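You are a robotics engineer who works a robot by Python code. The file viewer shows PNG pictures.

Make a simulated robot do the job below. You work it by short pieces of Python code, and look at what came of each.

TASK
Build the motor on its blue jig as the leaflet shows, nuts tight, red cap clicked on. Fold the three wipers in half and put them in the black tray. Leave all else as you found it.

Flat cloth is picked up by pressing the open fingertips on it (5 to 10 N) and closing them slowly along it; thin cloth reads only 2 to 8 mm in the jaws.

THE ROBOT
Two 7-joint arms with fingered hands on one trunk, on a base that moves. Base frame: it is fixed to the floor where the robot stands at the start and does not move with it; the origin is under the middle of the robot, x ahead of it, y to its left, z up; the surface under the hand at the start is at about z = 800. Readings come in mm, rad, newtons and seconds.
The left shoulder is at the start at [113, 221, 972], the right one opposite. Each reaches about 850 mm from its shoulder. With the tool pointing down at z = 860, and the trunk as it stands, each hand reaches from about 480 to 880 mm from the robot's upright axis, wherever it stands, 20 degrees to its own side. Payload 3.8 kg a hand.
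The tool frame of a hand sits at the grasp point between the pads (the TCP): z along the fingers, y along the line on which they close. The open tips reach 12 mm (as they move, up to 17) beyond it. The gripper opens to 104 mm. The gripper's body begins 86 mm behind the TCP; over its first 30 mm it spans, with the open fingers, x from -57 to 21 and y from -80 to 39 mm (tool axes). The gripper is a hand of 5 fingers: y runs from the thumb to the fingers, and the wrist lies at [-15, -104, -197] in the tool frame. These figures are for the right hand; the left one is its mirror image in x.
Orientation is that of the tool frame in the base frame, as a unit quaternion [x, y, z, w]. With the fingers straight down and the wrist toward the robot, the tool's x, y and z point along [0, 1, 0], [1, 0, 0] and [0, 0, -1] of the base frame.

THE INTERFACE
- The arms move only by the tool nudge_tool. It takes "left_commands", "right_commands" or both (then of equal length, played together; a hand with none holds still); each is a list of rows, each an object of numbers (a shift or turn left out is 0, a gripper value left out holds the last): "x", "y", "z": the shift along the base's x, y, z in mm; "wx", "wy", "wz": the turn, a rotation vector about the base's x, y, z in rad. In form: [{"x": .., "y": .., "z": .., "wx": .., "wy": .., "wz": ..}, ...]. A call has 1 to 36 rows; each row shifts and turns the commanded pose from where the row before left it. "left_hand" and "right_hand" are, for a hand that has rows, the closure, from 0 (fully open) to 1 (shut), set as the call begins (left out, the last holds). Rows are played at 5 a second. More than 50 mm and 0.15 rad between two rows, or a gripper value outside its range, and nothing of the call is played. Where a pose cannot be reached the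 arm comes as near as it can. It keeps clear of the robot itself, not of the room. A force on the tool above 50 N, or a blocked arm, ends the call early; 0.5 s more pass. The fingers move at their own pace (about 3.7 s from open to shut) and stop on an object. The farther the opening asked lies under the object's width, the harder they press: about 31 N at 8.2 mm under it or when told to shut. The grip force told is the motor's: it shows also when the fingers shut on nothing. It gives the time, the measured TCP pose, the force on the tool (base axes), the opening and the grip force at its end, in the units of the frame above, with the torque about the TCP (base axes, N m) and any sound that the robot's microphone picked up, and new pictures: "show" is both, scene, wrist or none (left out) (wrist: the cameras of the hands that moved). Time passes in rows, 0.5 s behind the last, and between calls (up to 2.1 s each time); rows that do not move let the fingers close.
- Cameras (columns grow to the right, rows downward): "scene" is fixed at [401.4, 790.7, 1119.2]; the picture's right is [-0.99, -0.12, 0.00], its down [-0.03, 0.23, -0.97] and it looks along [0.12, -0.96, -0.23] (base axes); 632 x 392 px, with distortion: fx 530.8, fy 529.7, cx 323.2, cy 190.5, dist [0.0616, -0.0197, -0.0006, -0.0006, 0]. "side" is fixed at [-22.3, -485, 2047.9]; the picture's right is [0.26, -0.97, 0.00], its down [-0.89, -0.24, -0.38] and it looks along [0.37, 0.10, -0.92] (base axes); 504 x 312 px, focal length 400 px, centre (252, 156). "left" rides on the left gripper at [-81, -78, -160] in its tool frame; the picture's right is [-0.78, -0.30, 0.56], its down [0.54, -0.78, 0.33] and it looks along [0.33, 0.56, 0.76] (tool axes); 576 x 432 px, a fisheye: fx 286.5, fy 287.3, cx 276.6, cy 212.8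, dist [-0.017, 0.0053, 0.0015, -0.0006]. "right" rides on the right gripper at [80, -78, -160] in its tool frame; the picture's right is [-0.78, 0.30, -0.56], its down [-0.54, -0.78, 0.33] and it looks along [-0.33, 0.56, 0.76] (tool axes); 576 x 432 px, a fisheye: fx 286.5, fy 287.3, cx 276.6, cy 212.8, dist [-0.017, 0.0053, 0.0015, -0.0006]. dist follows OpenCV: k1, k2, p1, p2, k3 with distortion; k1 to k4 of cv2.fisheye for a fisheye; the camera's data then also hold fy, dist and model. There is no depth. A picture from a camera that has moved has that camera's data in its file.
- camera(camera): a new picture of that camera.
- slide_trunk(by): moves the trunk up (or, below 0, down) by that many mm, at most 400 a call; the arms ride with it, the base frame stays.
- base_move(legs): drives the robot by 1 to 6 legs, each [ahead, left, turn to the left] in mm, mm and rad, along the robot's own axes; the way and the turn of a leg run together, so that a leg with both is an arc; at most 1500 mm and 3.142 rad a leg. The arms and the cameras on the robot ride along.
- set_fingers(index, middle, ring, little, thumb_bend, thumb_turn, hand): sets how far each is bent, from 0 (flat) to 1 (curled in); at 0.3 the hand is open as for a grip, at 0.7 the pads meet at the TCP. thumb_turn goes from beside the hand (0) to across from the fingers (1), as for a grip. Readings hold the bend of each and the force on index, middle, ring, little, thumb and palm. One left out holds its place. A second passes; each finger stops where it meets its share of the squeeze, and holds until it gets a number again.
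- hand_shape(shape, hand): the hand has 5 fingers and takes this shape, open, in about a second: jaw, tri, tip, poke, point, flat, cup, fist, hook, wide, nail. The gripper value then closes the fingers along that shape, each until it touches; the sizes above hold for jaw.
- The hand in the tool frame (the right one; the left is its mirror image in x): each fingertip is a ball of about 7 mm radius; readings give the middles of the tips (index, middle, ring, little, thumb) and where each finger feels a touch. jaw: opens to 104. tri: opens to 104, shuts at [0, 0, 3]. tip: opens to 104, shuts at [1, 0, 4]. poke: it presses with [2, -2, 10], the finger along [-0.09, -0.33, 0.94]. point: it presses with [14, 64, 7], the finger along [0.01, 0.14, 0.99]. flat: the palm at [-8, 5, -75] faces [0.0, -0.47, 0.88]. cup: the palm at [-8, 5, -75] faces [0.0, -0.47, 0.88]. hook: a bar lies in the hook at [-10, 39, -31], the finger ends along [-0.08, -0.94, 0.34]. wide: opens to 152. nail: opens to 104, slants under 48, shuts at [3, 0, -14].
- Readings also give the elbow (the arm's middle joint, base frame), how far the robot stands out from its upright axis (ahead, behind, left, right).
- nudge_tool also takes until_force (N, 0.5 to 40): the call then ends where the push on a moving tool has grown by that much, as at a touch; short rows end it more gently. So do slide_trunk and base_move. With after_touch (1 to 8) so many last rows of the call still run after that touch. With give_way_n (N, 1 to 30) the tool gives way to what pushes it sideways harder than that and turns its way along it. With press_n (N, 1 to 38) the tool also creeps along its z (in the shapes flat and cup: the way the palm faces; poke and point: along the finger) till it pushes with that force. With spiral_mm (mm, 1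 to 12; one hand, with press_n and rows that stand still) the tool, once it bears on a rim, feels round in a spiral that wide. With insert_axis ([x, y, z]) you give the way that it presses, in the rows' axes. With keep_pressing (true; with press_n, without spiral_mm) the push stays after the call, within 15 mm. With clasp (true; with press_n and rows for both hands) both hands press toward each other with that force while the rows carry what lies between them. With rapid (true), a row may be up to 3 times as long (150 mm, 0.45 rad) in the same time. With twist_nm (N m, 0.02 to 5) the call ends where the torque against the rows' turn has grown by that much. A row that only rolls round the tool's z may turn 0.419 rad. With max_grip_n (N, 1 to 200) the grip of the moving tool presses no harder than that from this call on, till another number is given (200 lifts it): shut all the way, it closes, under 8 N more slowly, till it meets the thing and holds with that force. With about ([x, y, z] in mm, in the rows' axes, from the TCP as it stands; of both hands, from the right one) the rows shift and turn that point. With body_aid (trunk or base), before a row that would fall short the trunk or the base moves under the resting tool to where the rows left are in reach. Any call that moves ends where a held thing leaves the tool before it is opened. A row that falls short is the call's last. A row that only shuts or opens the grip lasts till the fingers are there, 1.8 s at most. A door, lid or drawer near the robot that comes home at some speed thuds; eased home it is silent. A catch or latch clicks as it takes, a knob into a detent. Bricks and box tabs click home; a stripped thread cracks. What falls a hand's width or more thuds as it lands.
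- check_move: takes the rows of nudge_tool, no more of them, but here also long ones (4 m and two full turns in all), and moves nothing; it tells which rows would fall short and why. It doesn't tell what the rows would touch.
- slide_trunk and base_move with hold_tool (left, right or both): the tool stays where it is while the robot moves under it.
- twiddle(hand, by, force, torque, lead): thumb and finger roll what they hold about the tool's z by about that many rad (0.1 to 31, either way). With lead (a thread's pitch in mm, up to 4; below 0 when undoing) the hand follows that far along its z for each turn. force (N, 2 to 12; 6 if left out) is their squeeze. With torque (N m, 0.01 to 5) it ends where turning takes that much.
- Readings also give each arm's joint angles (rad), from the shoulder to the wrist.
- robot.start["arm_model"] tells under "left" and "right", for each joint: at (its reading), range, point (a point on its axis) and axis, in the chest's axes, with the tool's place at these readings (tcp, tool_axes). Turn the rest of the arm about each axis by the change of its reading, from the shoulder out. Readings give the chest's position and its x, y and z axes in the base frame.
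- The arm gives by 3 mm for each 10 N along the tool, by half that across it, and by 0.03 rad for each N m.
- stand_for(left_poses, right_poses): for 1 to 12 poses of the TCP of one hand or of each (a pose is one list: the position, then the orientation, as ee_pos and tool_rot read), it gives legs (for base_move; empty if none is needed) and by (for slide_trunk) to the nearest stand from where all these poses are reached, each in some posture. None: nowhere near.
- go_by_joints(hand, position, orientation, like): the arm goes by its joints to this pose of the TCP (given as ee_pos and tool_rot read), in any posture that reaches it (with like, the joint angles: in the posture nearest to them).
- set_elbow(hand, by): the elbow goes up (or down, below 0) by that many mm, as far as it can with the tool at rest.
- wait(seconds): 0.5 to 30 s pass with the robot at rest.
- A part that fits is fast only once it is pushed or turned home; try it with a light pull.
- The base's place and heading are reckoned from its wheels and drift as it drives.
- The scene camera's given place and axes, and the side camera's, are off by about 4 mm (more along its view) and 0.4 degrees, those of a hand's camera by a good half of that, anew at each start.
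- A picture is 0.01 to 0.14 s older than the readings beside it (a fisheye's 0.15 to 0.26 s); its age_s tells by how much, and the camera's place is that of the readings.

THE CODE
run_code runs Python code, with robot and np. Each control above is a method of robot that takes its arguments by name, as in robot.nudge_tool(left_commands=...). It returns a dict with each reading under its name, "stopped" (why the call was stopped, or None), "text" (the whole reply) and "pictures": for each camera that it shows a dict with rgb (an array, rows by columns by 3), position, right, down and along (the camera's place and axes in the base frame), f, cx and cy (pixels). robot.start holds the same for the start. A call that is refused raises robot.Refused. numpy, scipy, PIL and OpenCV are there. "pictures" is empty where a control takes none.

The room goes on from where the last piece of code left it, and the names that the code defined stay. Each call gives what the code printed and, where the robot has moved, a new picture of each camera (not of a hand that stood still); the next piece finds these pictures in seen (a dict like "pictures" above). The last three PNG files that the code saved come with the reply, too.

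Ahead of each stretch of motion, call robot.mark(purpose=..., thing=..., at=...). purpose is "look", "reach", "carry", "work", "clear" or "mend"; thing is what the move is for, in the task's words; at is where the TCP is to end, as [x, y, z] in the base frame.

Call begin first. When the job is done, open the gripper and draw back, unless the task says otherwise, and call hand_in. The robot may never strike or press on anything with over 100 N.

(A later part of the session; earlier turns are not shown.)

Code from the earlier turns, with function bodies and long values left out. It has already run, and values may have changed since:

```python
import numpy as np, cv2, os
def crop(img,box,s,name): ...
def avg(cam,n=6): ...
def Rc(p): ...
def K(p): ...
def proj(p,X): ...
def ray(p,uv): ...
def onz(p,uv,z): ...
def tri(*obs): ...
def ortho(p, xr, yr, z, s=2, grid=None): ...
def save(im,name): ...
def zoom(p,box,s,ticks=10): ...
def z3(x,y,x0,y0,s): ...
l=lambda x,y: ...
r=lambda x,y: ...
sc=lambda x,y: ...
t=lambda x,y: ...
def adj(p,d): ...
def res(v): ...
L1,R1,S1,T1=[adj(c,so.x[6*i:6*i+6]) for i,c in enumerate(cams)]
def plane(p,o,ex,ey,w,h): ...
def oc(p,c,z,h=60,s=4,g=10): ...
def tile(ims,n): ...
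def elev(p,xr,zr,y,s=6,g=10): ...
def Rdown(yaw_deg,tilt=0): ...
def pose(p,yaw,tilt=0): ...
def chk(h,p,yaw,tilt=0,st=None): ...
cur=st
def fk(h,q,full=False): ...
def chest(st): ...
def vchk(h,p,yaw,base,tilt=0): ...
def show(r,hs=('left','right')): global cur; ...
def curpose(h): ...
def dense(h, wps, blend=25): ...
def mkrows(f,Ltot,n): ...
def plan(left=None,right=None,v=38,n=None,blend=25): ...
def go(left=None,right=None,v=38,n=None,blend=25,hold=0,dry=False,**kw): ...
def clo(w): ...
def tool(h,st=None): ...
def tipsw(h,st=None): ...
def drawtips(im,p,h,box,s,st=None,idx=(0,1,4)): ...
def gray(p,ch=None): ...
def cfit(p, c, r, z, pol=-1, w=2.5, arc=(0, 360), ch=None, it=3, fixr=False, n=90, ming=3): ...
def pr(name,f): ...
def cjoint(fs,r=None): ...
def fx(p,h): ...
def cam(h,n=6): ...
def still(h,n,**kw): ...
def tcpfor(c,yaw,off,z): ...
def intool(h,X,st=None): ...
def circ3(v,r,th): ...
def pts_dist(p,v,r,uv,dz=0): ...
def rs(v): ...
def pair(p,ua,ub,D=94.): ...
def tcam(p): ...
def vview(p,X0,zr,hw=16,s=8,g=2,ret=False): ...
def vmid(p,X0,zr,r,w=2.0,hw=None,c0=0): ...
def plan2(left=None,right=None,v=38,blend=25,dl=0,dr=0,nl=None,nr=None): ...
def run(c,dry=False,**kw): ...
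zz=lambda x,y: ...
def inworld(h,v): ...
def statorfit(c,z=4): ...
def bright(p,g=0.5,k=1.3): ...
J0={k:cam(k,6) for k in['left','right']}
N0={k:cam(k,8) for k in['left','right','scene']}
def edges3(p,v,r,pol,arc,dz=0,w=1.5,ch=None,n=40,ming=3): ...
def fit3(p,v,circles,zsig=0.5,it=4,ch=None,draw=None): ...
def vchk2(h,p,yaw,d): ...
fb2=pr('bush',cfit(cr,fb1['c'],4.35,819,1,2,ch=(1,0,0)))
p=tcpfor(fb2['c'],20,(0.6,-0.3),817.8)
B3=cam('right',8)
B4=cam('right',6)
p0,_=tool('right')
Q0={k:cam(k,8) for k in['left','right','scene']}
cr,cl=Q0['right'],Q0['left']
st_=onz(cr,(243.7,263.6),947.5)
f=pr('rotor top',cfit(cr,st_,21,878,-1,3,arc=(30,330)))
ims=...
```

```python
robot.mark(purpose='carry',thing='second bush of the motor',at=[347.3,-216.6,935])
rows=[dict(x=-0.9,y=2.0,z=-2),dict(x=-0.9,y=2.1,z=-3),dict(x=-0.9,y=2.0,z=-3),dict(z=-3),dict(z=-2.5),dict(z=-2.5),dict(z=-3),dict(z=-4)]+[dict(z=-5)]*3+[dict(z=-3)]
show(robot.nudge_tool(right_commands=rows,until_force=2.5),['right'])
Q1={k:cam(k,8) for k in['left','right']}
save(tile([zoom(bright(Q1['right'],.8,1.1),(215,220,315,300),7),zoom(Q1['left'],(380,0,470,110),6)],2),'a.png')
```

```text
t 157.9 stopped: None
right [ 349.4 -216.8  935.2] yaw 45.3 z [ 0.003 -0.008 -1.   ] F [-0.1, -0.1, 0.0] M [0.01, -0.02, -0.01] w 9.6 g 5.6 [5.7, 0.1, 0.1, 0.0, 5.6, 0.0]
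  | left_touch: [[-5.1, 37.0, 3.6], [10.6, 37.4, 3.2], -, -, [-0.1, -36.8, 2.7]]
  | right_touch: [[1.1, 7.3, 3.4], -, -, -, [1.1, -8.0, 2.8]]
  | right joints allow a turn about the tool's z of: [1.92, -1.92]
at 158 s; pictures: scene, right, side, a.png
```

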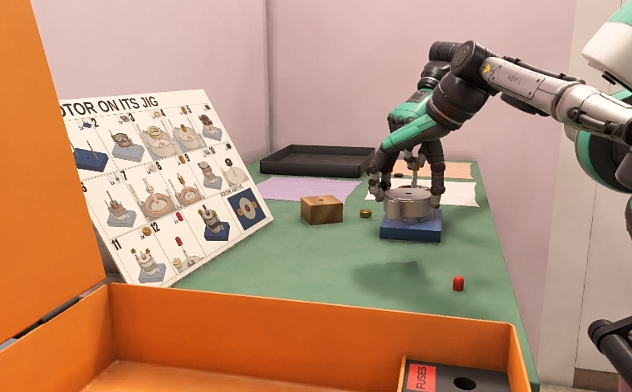

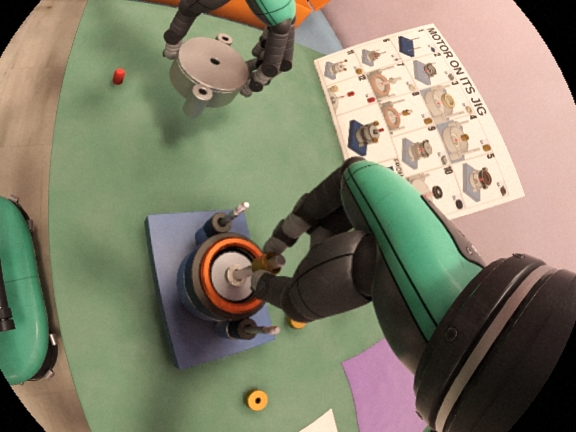

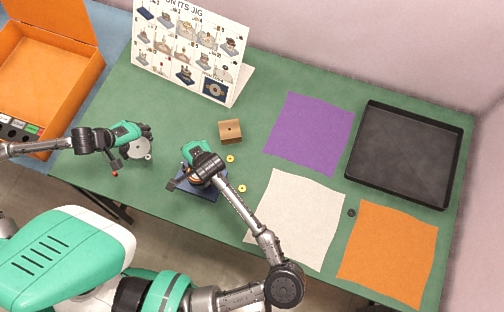

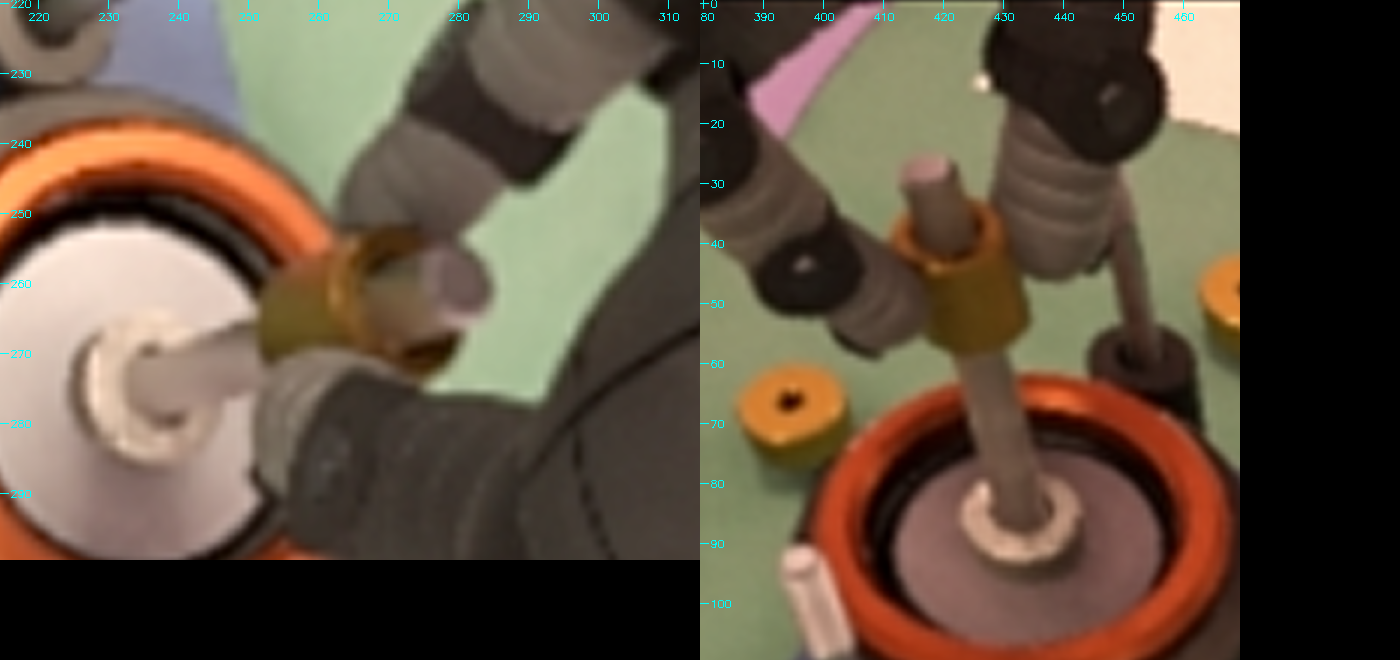

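```python
robot.mark(purpose='clear',thing='second bush of the motor',at=[349,-217,975])
show(robot.nudge_tool(right_commands=[dict(z=-3),dict(z=-2),dict(z=0),dict(z=2)],right_hand=clo(28)),['right'])
cl=cam('left',8)
save(zoom(cl,(370,0,490,180),5),'a.png')
q=tcam(cl)
h=pr('hole',cfit(q,(1,2.5),4.6,4,1,2.5)); e=pr('ear',cfit(q,(1,-44.5),3.8,4,1,2.5)); print(pair(q,h['px'],e['px'],47)); pr('top',cfit(q,(1,2.5),37.4,4,-1,2.5,arc=(180,370)))
pr('earbot',cfit(q,(1,-44.5),9,-22.5,1,2.5,arc=(120,260),fixr=True,ming=1))
q=tcam(J0['left']); print('before grip')
h=pr('hole',cfit(q,(1,2.5),4.6,4,1,2.5)); e=pr('ear',cfit(q,(1,-44.5),3.8,4,1,2.5));pr('earbot',cfit(q,(1,-44.5),9,-22.5,1,2.5,arc=(120,260),fixr=True,ming=1))
```

```text
t 159.2 stopped: None
right [ 349.6 -217.1  931.8] yaw 45.3 z [ 0.003 -0.008 -1.   ] F [-0.2, 0.1, -0.2] M [0.0, -0.04, -0.02] w 28.4 g 0.0 [0.1, 0.0, 0.0, 0.1, 0.1, 0.1]
  | left_touch: [[-5.4, 37.2, 4.4], [10.3, 37.2, 3.1], -, -, [1.1, -36.8, 2.7]]
  | right joints allow a turn about the tool's z of: [1.92, -1.92]
hole (array([1.94, 3.14, 4.  ]), 'r 5.05 rms 0.17 n 70')
ear (array([  1.31, -43.82,   4.  ]), 'r 3.78 rms 0.18 n 90')
(array([-161.85, -164.73,  312.83]), array([-161.22, -117.73,  312.83]), array([-161.53, -141.23,  312.83]), 179.23)
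top (array([1.81, 3.73, 4.  ]), 'r 37.55 rms 0.20 n 67')
earbot (array([  0.42, -43.44, -22.5 ]), 'r 9.00 rms 0.12 n 90')
before grip
hole (array([-0.26,  1.54,  4.  ]), 'r 4.48 rms 0.11 n 90')
ear (array([  0.19, -44.66,   4.  ]), 'r 3.76 rms 0.14 n 90')
earbot (array([ -0.66, -44.45, -22.5 ]), 'r 9.00 rms 0.16 n 74')
at 159 s; pictures: scene, right, side, a.png
```

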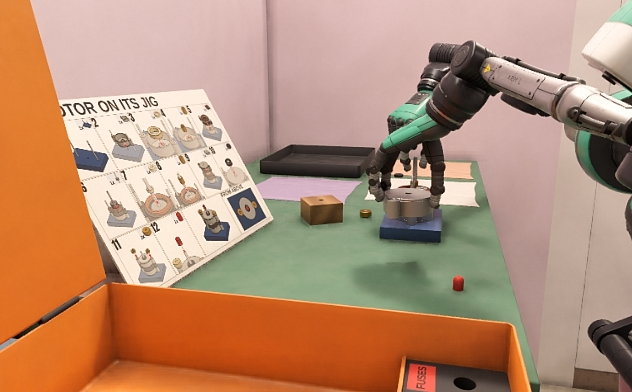

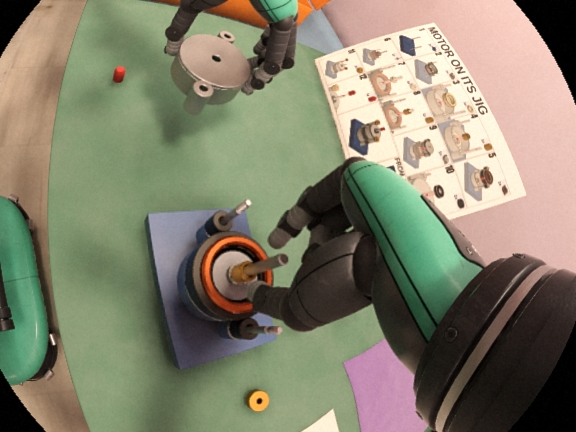

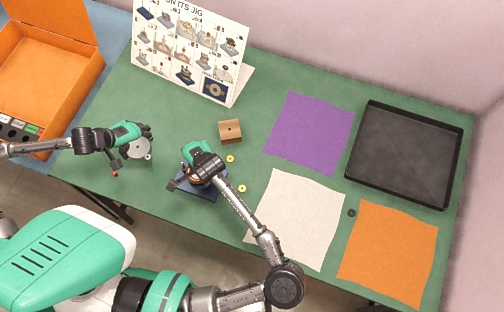

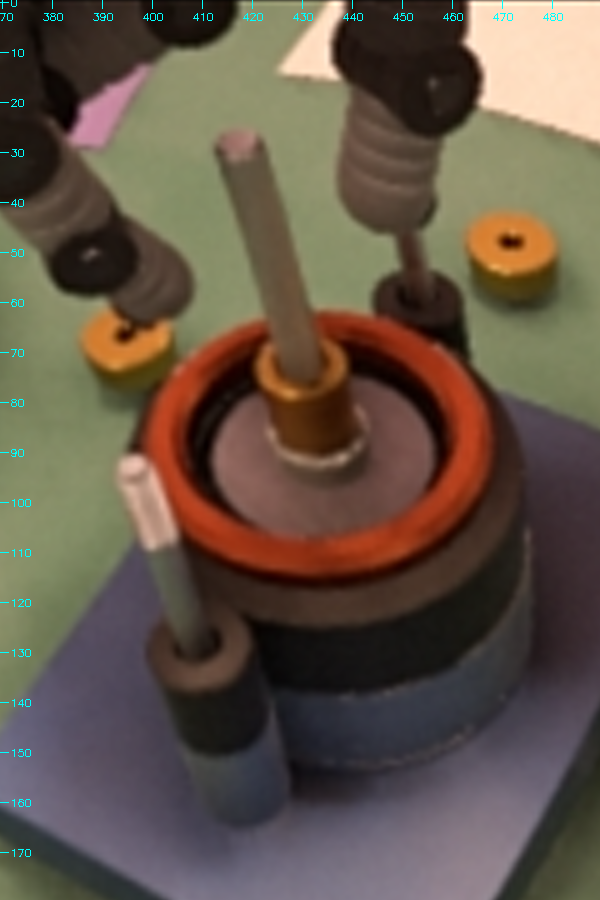

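```python
cl0=Q0['left']
print(pair(cl0,(397.7,91),(447.7,21)), onz(cl0,(418.2,26.3),944.5), pair(N0['left'],(405.2,75.3),(450.2,12)))
```

```text
(array([ 347.38, -166.09,  919.21]), array([ 335.97, -259.4 ,  919.21]), array([ 341.67, -212.74,  919.21]), -6.97) [ 341.98313245 -213.58871854  944.5       ] (array([ 351.31, -167.  ,  914.86]), array([ 340.16, -260.33,  914.86]), array([ 345.74, -213.67,  914.86]), -6.81)
at 159 s; pictures: none, as the robot has not moved
```

```python
pl=tcpfor((345,-209.5),-5.0,(3.2,1.9),958); pk=tcpfor((368,-711),-8,(2,-0.5),850)
robot.mark(purpose='carry',thing='upper bell of the motor',at=pl.tolist())
p0,_=tool('right')
c=plan2(right=[((p0[0],p0[1],980),None),((360,-480,965),18),((pk[0],pk[1],890),-8),(pk,None)],left=[((352,-80,985),-18),((pl[0],pl[1],985),-5),(pl,None)],dl=8,nl=15,v=38,blend=15)
run(c)
robot.mark(purpose='reach',thing='black ring of the motor',at=pk.tolist())
show(robot.hand_shape(shape='nail',hand='right'),['right'])
cr=cam('right',8)
save(tile([zoom(bright(cr,.7,1.1),(190,220,310,330),6),oc(bright(cr,.7,1.1),(368,-711),811,30,10)],2),'a.png')
```

```text
t 164.2 stopped: None
left [ 342.6 -212.1  958.2] yaw -5.1 z [-0.004  0.002 -1.   ] F [-0.4, 0.5, -0.5] M [-0.05, -0.04, -0.02] w 68.6 g 12.9 [7.2, 4.8, 0.0, 0.0, 11.6, 0.0]
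right [ 367.9 -713.1  849.9] yaw -7.9 z [-0.001  0.002 -1.   ] F [-0.4, 0.0, -0.4] M [0.01, -0.09, 0.0] w 29.2 g 0.1 [0.0, 0.0, 0.1, 0.1, 0.0, 0.1]
  | left_touch: [[-4.8, 36.8, 3.9], [10.2, 36.4, 3.3], -, -, [1.1, -37.3, 3.0]]
  | left joints allow a turn about the tool's z of: [2.443, -0.873]
  | right joints allow a turn about the tool's z of: [2.443, -0.873]
t 165.1 stopped: None
right [ 367.9 -713.1  850.2] yaw -7.9 z [-0.001  0.002 -1.   ] F [-0.4, -0.1, -0.4] M [0.01, -0.09, 0.0] w 90.2 g 0.0 [0.0, 0.1, 0.0, 0.0, 0.0, 0.0]
  | left_touch: [[-4.5, 37.1, 3.8], [10.3, 37.3, 3.9], -, -, [1.0, -37.0, 2.9]]
at 170 s; pictures: scene, right, left, side, a.png
```

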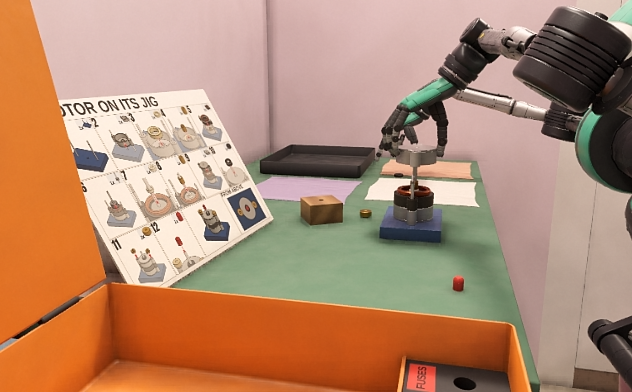

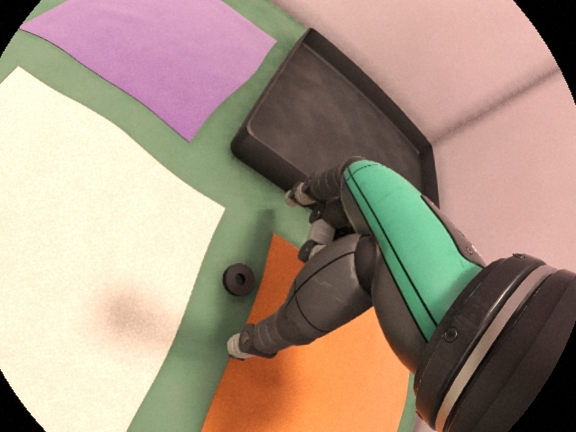

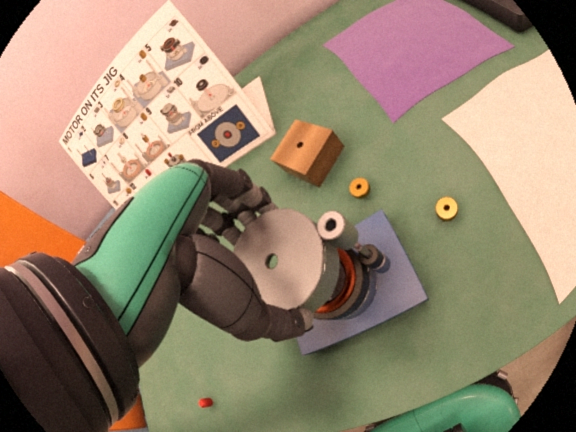

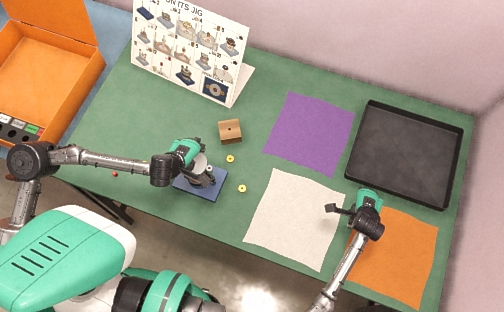

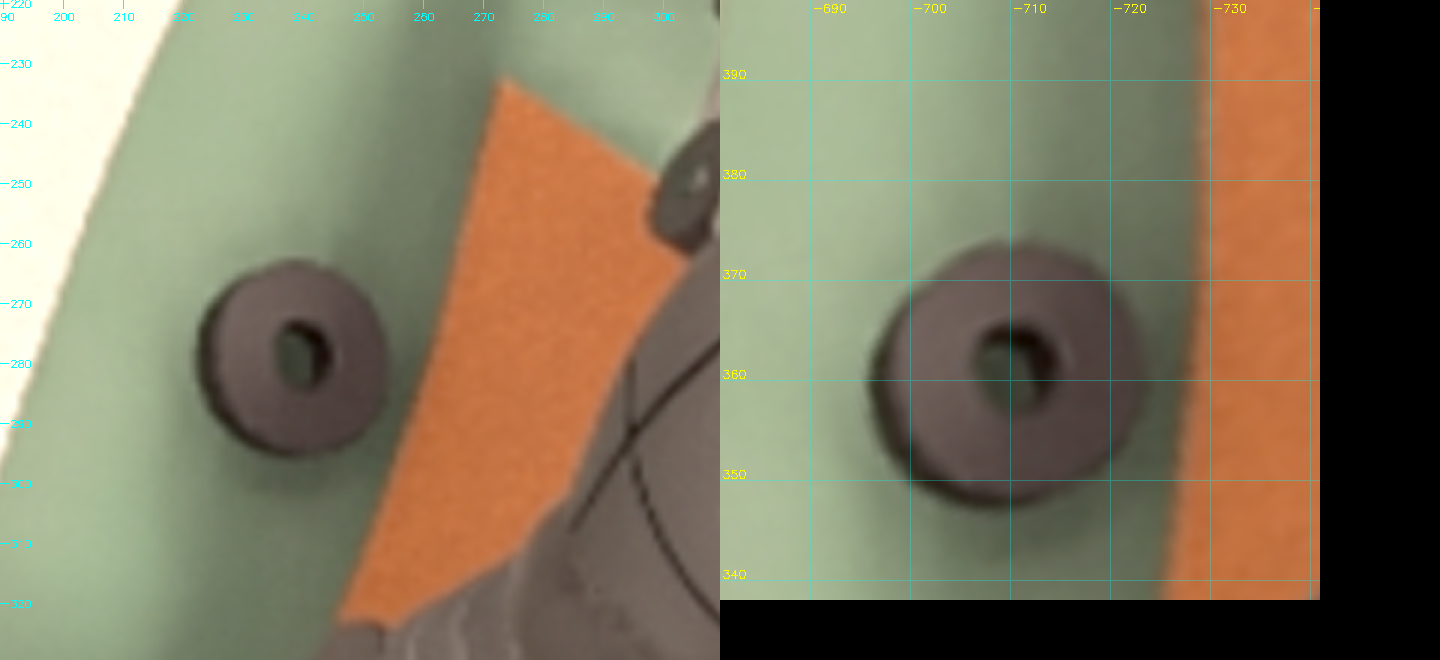

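```python
fk1=pr('black',cfit(cr,(361.8,-711.5),13,809,1,2,ch=(0,1,0),arc=(-110,50),fixr=True)); fh=pr('hole',cfit(cr,(361.8,-711.5),4.4,809,1,1.5,ch=(1,0,0),ming=1))
p=tcpfor(fh['c'],-8,(2.2,-0.5),801)
go(right=[((p[0],p[1],830),-8),(p,-8)],n=12,right_hand=clo(37))
cr=cam('right',8); fh2=pr('hole',cfit(cr,fh['c'],4.4,809,1,2,ch=(1,0,0),ming=1)); print(intool('right',fh2['c']),cur['right_fingertips'])
save(oc(bright(cr,.7,1.1),fh['c'],809,30,10),'a.png')
```

```text
black (array([ 361.7 , -711.61,  809.  ]), 'r 13.00 rms 0.13 n 81')
hole (array([ 361.79, -711.32,  809.  ]), 'r 4.47 rms 0.20 n 76')
t 176.2 stopped: None
right [ 361.4 -713.9  800.7] yaw -7.9 z [-0.001  0.002 -1.   ] F [-0.2, 0.1, 0.5] M [-0.02, 0.0, -0.01] w 37.6 g 0.1 [0.0, 0.1, 0.0, 0.0, 0.0, 0.0]
  | left_touch: [[-6.1, 36.4, 4.1], [10.0, 37.1, 4.0], -, -, [0.7, -36.6, 3.1]]
  | right joints allow a turn about the tool's z of: [2.443, -0.873]
hole (array([ 360.88, -711.14,  809.  ]), 'r 4.42 rms 0.21 n 89')
[ 2.67 -0.91 -8.3 ] [[2.0, 25.8, -13.8], [-8.3, -3.8, -46.5], [-25.2, -6.8, -55.7], [-35.3, -8.2, -62.0], [0.8, -27.6, -15.1]]
at 176 s; pictures: scene, right, side, a.png
```

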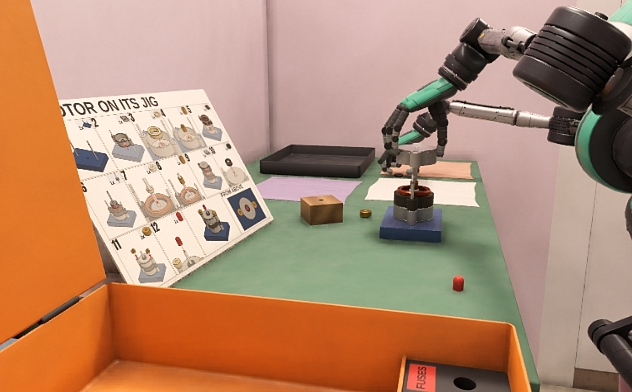

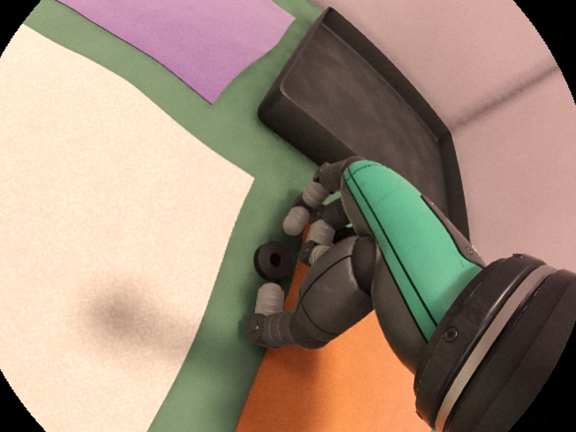

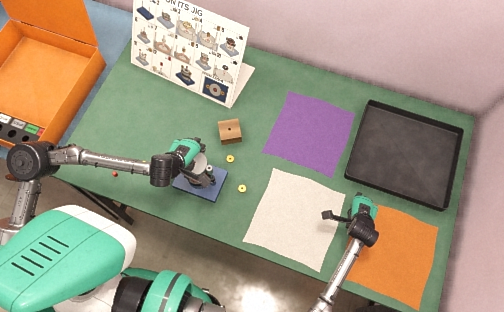

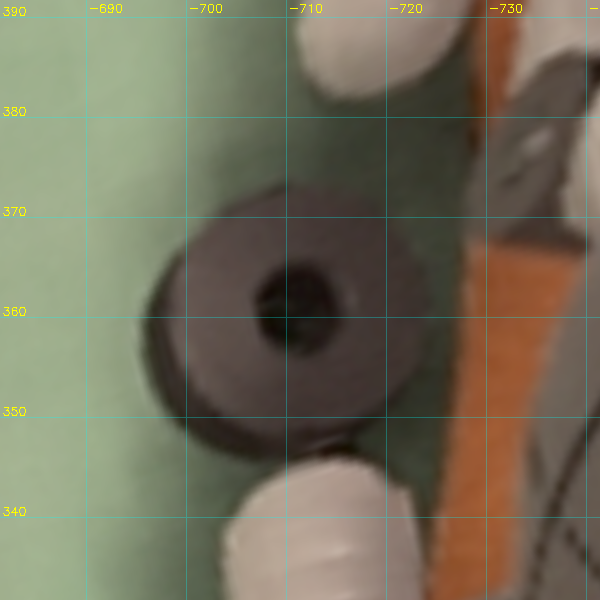

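```python
still('right',6,press_n=3)
still('right',5,right_hand=1,max_grip_n=5,press_n=3); print(cur['right_fingertips'])
K1=cam('right',8)
robot.mark(purpose='carry',thing='black ring of the motor',at=[440,-420,905])
p0,_=tool('right')
c=plan2(right=[((p0[0],p0[1],850),None),((440,-420,905),45)],v=36,blend=25)
c['right_commands']=[{'z':3},{'z':6}]+c['right_commands']; c['right_commands'][-3]['z']-=4.5; c['right_commands'][-4]['z']-=4.5
run(c); print(cur['right_fingertips'])
U={k:cam(k,8) for k in['left','right','scene']}
cs=dict(S1,rgb=U['scene']['rgb']); cr,cl=U['right'],U['left']
save(tile([oc(bright(tcam(K1),.6,1.2),(0,2),12,18,16,2),oc(bright(tcam(cr),.6,1.2),(0,2),12,18,16,2)],2),'a.png')
save(tile([zoom(cr,(40,0,160,150),5),zoom(cl,(290,190,410,330),5)],2),'b.png')
```

```text
t 177.7 stopped: None
right [ 362.  -713.5  794.5] yaw -7.9 z [-0.001  0.002 -1.   ] F [-0.2, 0.2, -0.1] M [-0.02, -0.04, -0.01] w 37.6 g 0.0 [0.1, 0.0, 0.1, 0.0, 0.1, 0.1]
  | left_mean force: [-0.38, 0.36, -0.56]
  | left_touch: [[-6.1, 37.1, 3.8], [10.1, 36.1, 3.6], -, -, [0.9, -36.7, 3.2]]
  | right_mean force: [-0.15, 0.12, 0.09]
  | right joints allow a turn about the tool's z of: [2.443, -0.873]
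t 180.0 stopped: None
right [ 362.1 -713.5  794.7] yaw -7.9 z [-0.001  0.002 -1.   ] F [-1.7, 0.0, 2.8] M [0.01, -0.03, 0.01] w 19.6 g 4.7 [6.2, 0.0, 0.0, 0.1, 8.3, 0.0]
  | left_mean force: [-0.35, 0.36, -0.58]
  | left_touch: [[-6.2, 36.5, 3.9], [9.3, 37.2, 4.2], -, -, [0.4, -36.9, 3.0]]
  | right_mean force: [-1.58, -0.04, 3.18]
  | right_touch: [[-0.8, 12.1, -9.9], -, -, -, [1.3, -13.1, -10.2]]
  | right joints allow a turn about the tool's z of: [2.443, -0.873]
[[2.8, 16.7, -12.6], [-9.0, -3.1, -57.3], [-25.0, -5.1, -63.9], [-37.0, -6.9, -69.6], [3.0, -19.2, -15.4]]
t 183.7 stopped: None
right [ 438.8 -419.9  902.7] yaw 44.7 z [ 0.    -0.004 -1.   ] F [-0.3, 0.0, -0.3] M [0.01, -0.06, -0.02] w 19.6 g 5.3 [6.1, 0.0, 0.1, 0.0, 6.3, 0.0]
  | left_touch: [[-6.0, 36.4, 4.5], [10.1, 37.2, 4.3], -, -, [0.2, -37.6, 2.4]]
  | right_touch: [[0.1, 11.5, -7.8], -, -, -, [-0.2, -13.1, -9.0]]
  | right joints allow a turn about the tool's z of: [2.793, -1.222]
[[2.7, 17.5, -12.5], [-9.0, -3.1, -57.3], [-25.0, -5.1, -63.9], [-36.6, -5.9, -69.2], [2.3, -19.1, -15.4]]
at 184 s; pictures: scene, right, side, a.png, b.png
```

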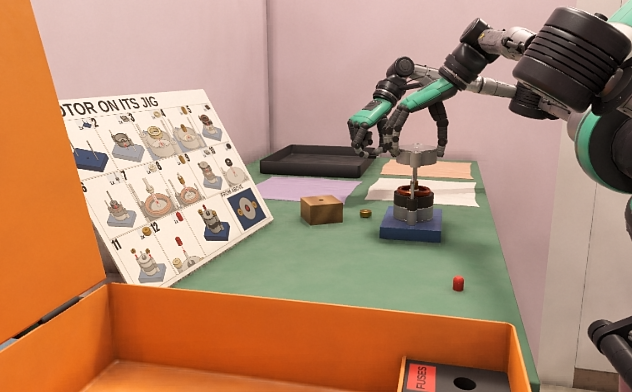

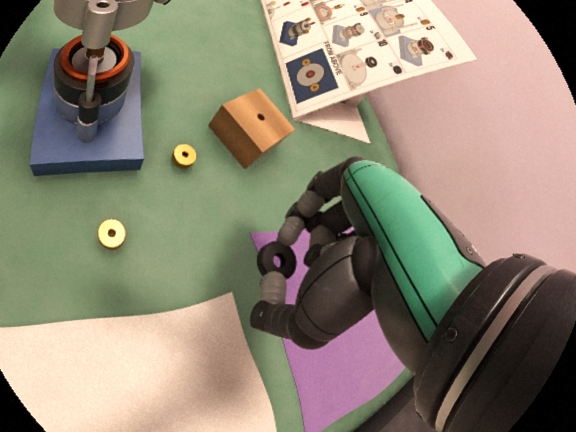

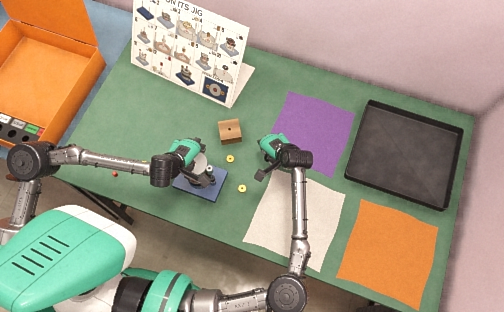

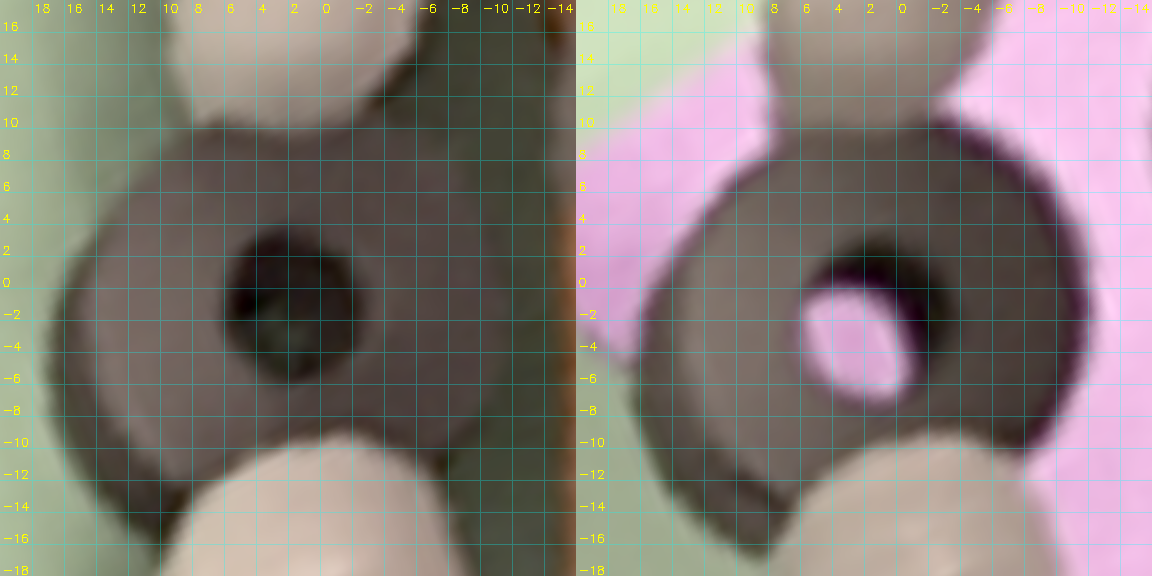

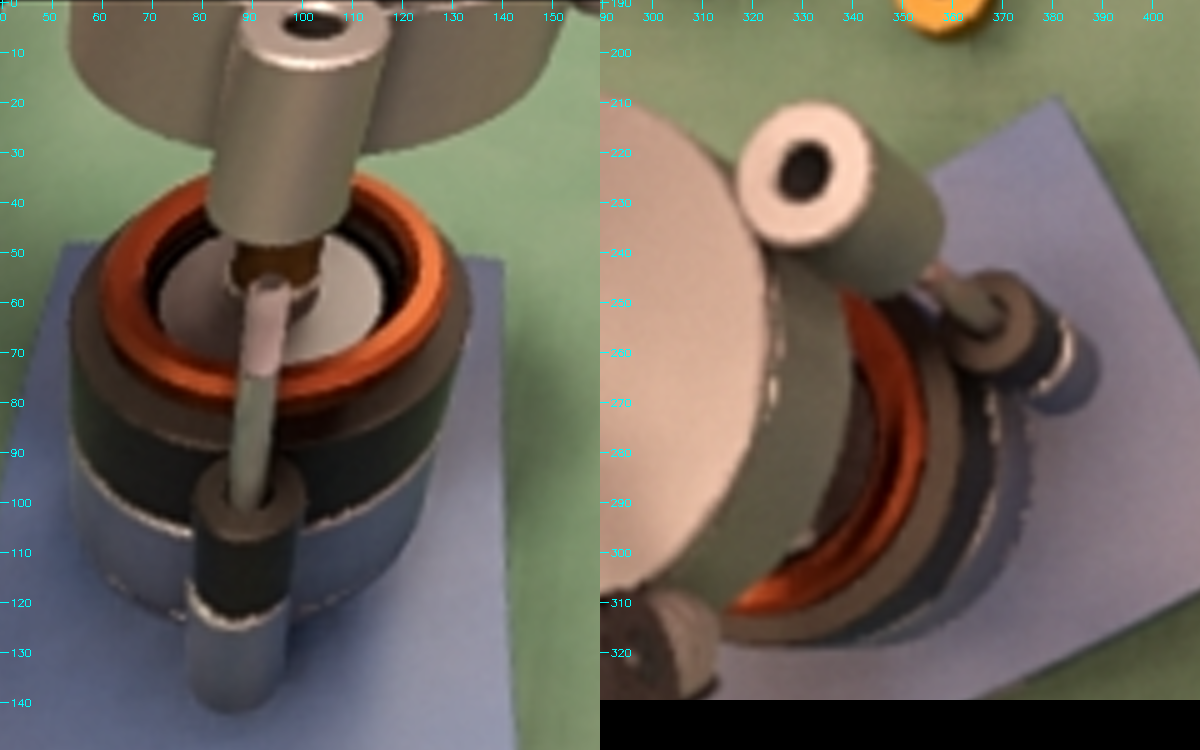

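```python
sRr=onz(cr,(93.5,57),922); sRl=onz(cl,(367.3,253.3),872.5); print(sRr,sRl)
ims=[vview(cl,sRl,(850,985),14,7),vview(cr,sRr,(850,985),14,7),vview(bright(cs,.8,1.05),(352.7,-165.3),(850,985),45,7)]
save(np.hstack(ims),'a.png')
print('L',vmid(cl,sRl,(935,950),9),vmid(cl,sRl,(880,895),2.9),vmid(cl,sRl,(897,905),2.9))
print('R',vmid(cr,sRr,(937,950),9),vmid(cr,sRr,(885,900),2.9),vmid(cr,sRr,(907,918),2.9))
print('S',vmid(cs,(352.7,-165.3),(938,952),9))
print(inworld('left',(-43.8,1.3,22)),inworld('left',(3.2,1.9,22)))
```

```text
[ 341.81321596 -263.38462719  922.        ] [ 342.50413044 -254.80321287  872.5       ]
L (np.float64(2.03), np.float64(8.98), array([ 0.34, -0.94])) (np.float64(1.33), np.float64(3.76), array([ 0.34, -0.94])) (np.float64(-0.79), np.float64(3.72), array([ 0.34, -0.94]))
R (np.float64(-0.94), np.float64(9.61), array([ 1.  , -0.09])) (np.float64(0.2), np.float64(3.01), array([ 1.  , -0.09])) (np.float64(0.09), np.float64(2.96), array([ 1.  , -0.09]))
S (np.float64(0.61), np.float64(7.65), array([-1.  ,  0.05]))
[ 339.40488766 -256.00661639  936.14103236] [ 344.1853894  -209.24655025  936.19596411]
at 184 s; pictures: a.png
```

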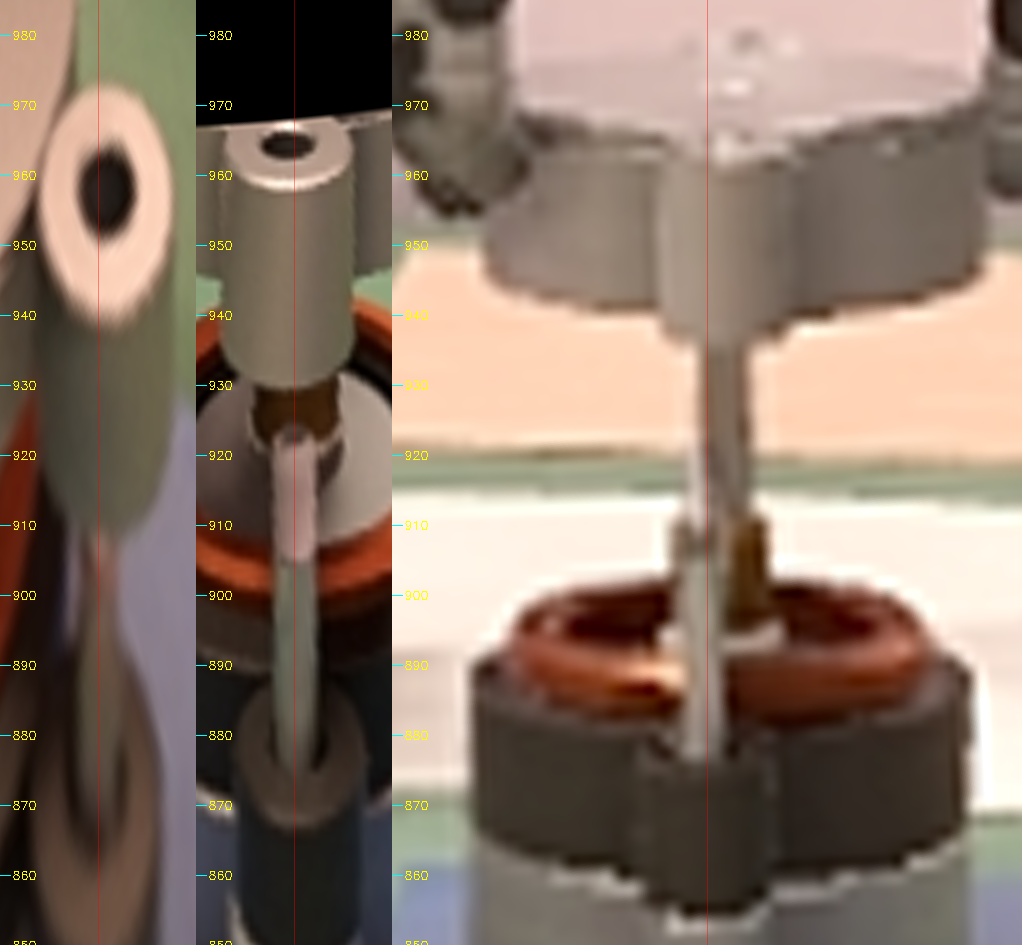

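```python
robot.mark(purpose='carry',thing='upper bell of the motor',at=[344.4,-210.7,895])
rows=[dict(x=0.9,y=0.7,z=-2,wz=-0.0075),dict(x=0.9,y=0.7,z=-2,wz=-0.0075),dict(z=-3),dict(z=-3),dict(z=-3),dict(z=-3),dict(z=-3)]+[dict(z=-5)]*8+[dict(z=-3)]*3
show(robot.nudge_tool(left_commands=rows,until_force=4),['left'])
V={k:cam(k,8) for k in['left','right','scene']}
save(tile([zoom(V['right'],(40,0,160,150),5),zoom(V['left'],(250,190,390,330),5.3)],2),'b.png')
```

```text
t 187.8 stopped: stopped in row 18 (left hand): the force on the tool changed by as much as was asked; the commanded pose now lies on the row's line, as far along as the tool got
left [ 344.1 -211.   898.7] yaw -5.8 z [-0.003  0.003 -1.   ] F [-0.1, 0.1, 0.3] M [-0.01, -0.07, 0.0] w 68.3 g 13.3 [7.0, 5.3, 0.0, 0.0, 11.8, 0.0]
  | left_touch: [[-5.7, 36.9, 4.3], [9.9, 36.7, 3.3], -, -, [-0.5, -37.1, 2.6]]
  | right_touch: [[0.2, 12.2, -8.9], -, -, -, [0.4, -12.7, -8.0]]
  | left joints allow a turn about the tool's z of: [2.618, -1.222]
  | stopped in row 18 (left hand): the force on the tool changed by as much as was asked; the commanded pose now lies on the row's line, as far along as the tool got
at 188 s; pictures: scene, left, side, b.png
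```

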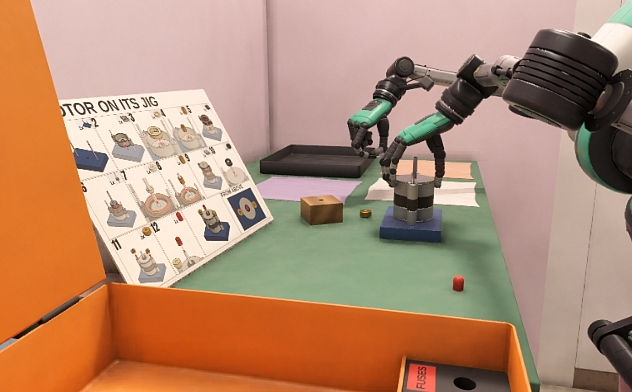

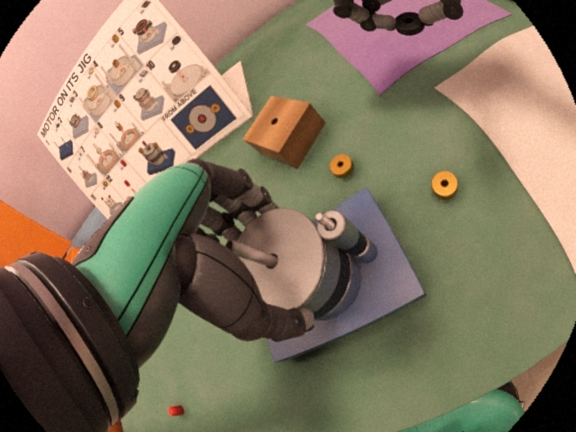

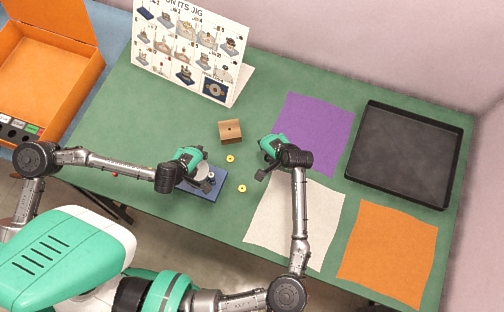

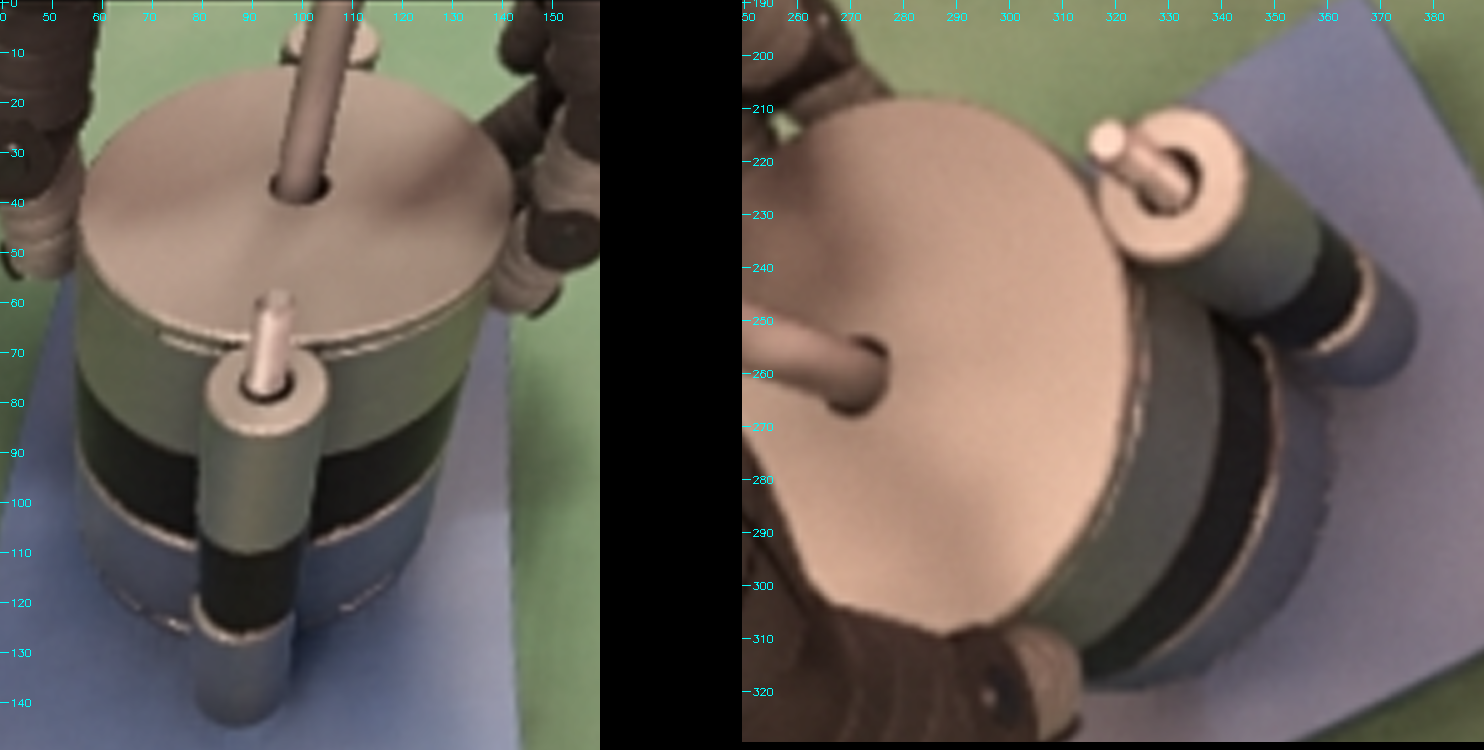

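```python
robot.mark(purpose='carry',thing='black ring of the motor',at=[350,-217,950])
p0,_=tool('left'); pr_=tcpfor((347.2,-217.5),45,(1.3,-1.4),950)
c=plan2(left=[((p0[0],p0[1],975),None),((355,-15,950),-35)],dl=3,right=[((400,-300,958),45),((pr_[0],pr_[1],958),45),(pr_,45)],dr=10,nr=11,v=38,blend=15)
run(c,left_hand=clo(92))
Q0={k:cam(k,8) for k in['left','right','scene']}
cs=dict(S1,rgb=Q0['scene']['rgb']); cr,cl=Q0['right'],Q0['left']
f=pr('bell top R',cfit(cr,(347.2,-217.5),37.4,905,-1,3,arc=(60,260)))
fl=pr('bell top L',cfit(cl,(346,-211),37.4,902,-1,5))
ims=[vview(bright(cr,.7,1.1),f['c'],(915,985),18,11),vview(bright(cl,.7,1.1),fl['c'],(912,982),18,11),vview(bright(cs,.7,1.1),(348.4,-211.5),(915,985),18,11)]
save(np.hstack(ims),'a.png')
print(vmid(cr,f['c'],(920,932),4),vmid(cl,fl['c'],(920,935),4),vmid(cs,(348.4,-211.5),(928,940),4))
```

```text
t 193.9 stopped: None
left [355.3 -15.  949. ] yaw -35.0 z [-0.002 -0.001 -1.   ] F [-0.3, 0.4, 0.4] M [-0.04, -0.03, 0.01] w 92.5 g 0.0 [0.1, 0.1, 0.0, 0.0, 0.0, 0.0]
right [ 349.  -216.9  950.4] yaw 45.1 z [-0.001  0.003 -1.   ] F [-0.3, -0.3, 0.0] M [0.04, -0.05, -0.01] w 19.1 g 4.5 [4.9, 0.0, 0.0, 0.0, 4.9, 0.1]
  | right_touch: [[0.0, 11.7, -9.3], -, -, -, [0.2, -12.6, -8.2]]
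  | left joints allow a turn about the tool's z of: [2.269, -2.793]
  | right joints allow a turn about the tool's z of: [1.745, -1.92]
bell top R (array([ 349.45, -218.17,  905.  ]), 'r 37.87 rms 0.20 n 81')
bell top L (array([ 344.27, -210.41,  902.  ]), 'r 37.82 rms 0.21 n 62')
(np.float64(0.05), np.float64(3.9), array([ 0., -1.])) (np.float64(-0.11), np.float64(3.48), array([-0.87, -0.5 ])) (np.float64(0.44), np.float64(3.89), array([-1.  ,  0.05]))
at 194 s; pictures: scene, right, left, side, a.png
```

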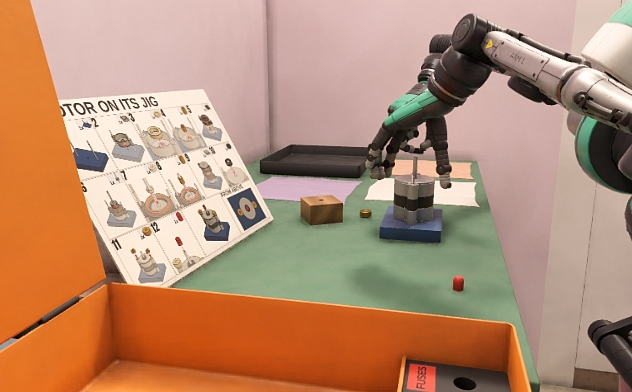

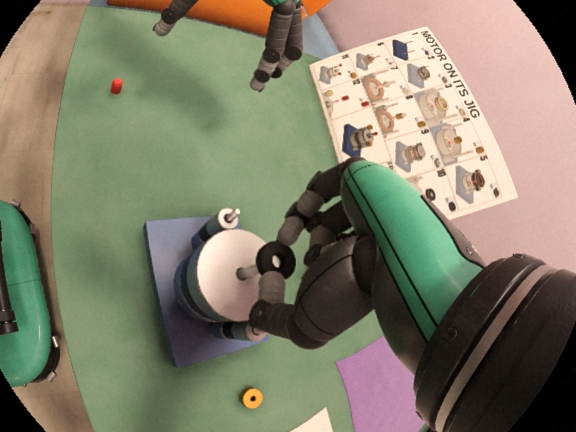

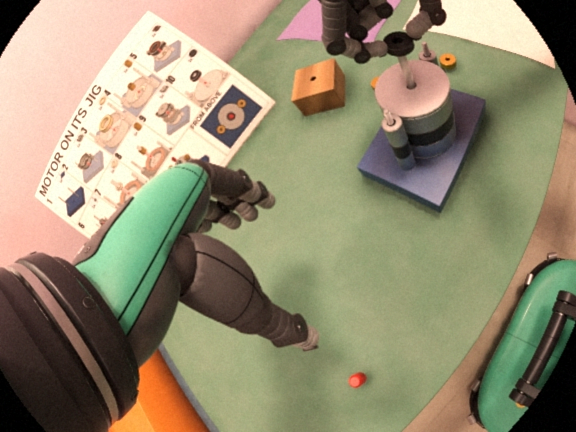

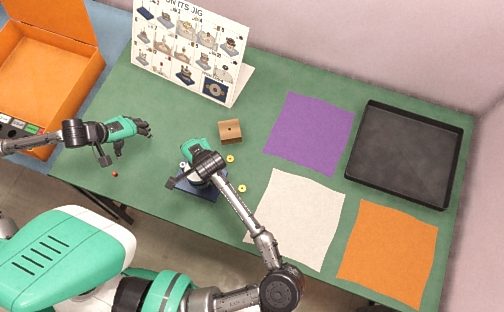

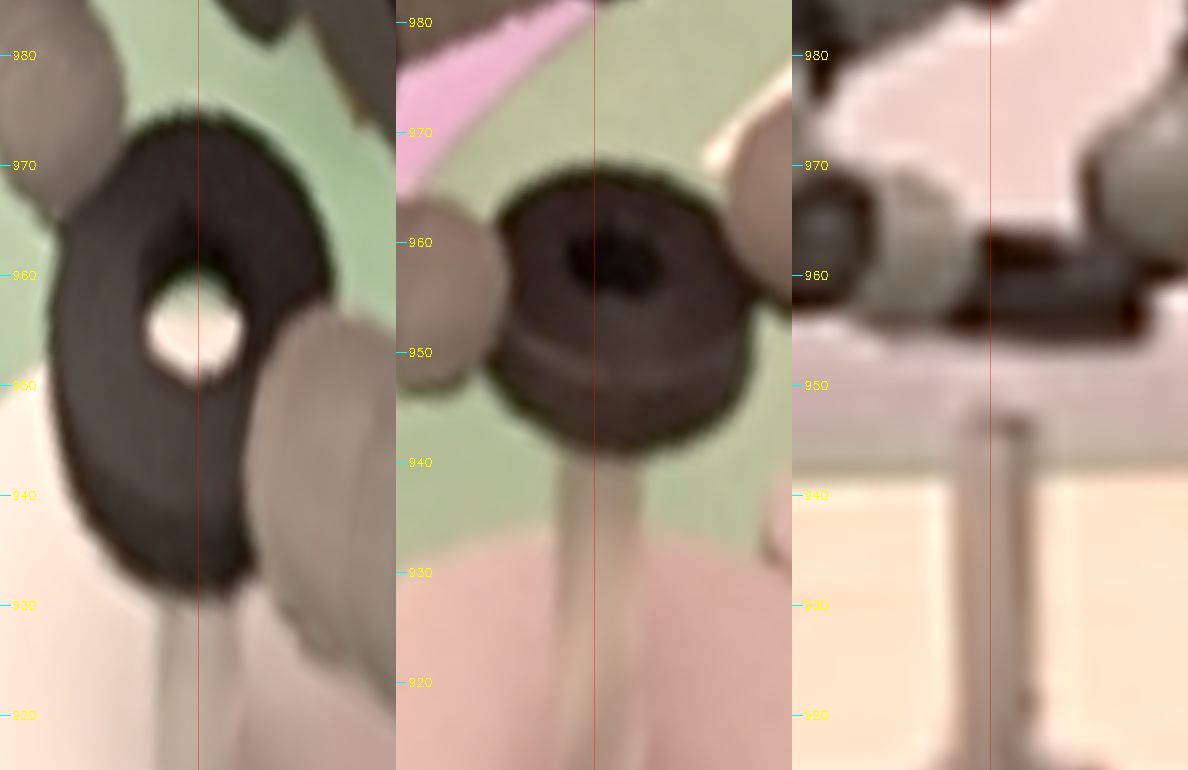

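```python
rows=[dict(x=0.9,y=-0.15,z=-2.5),dict(x=0.9,y=-0.15,z=-2.5),dict(z=-2.5),dict(z=-2.5),dict(z=-2.5),dict(z=-3),dict(z=-4),dict(z=-4),dict(z=-3)]
show(robot.nudge_tool(right_commands=rows,until_force=3),['right'])
Q1={k:cam(k,8) for k in['left','right']}
save(tile([zoom(bright(Q1['right'],.7,1.1),(225,220,315,300),8),zoom(Q1['left'],(360,20,450,120),7)],2),'a.png')
```

```text
t 196.1 stopped: None
right [ 351.2 -217.5  923.7] yaw 45.1 z [-0.001  0.003 -1.   ] F [-0.3, -0.1, -0.1] M [0.01, -0.04, -0.01] w 19.6 g 5.0 [6.7, 0.0, 0.1, 0.1, 6.9, 0.1]
  | right_touch: [[-0.3, 11.6, -9.4], -, -, -, [-0.4, -13.7, -8.9]]
  | right joints allow a turn about the tool's z of: [1.92, -1.92]
at 196 s; pictures: scene, right, side, a.png
```

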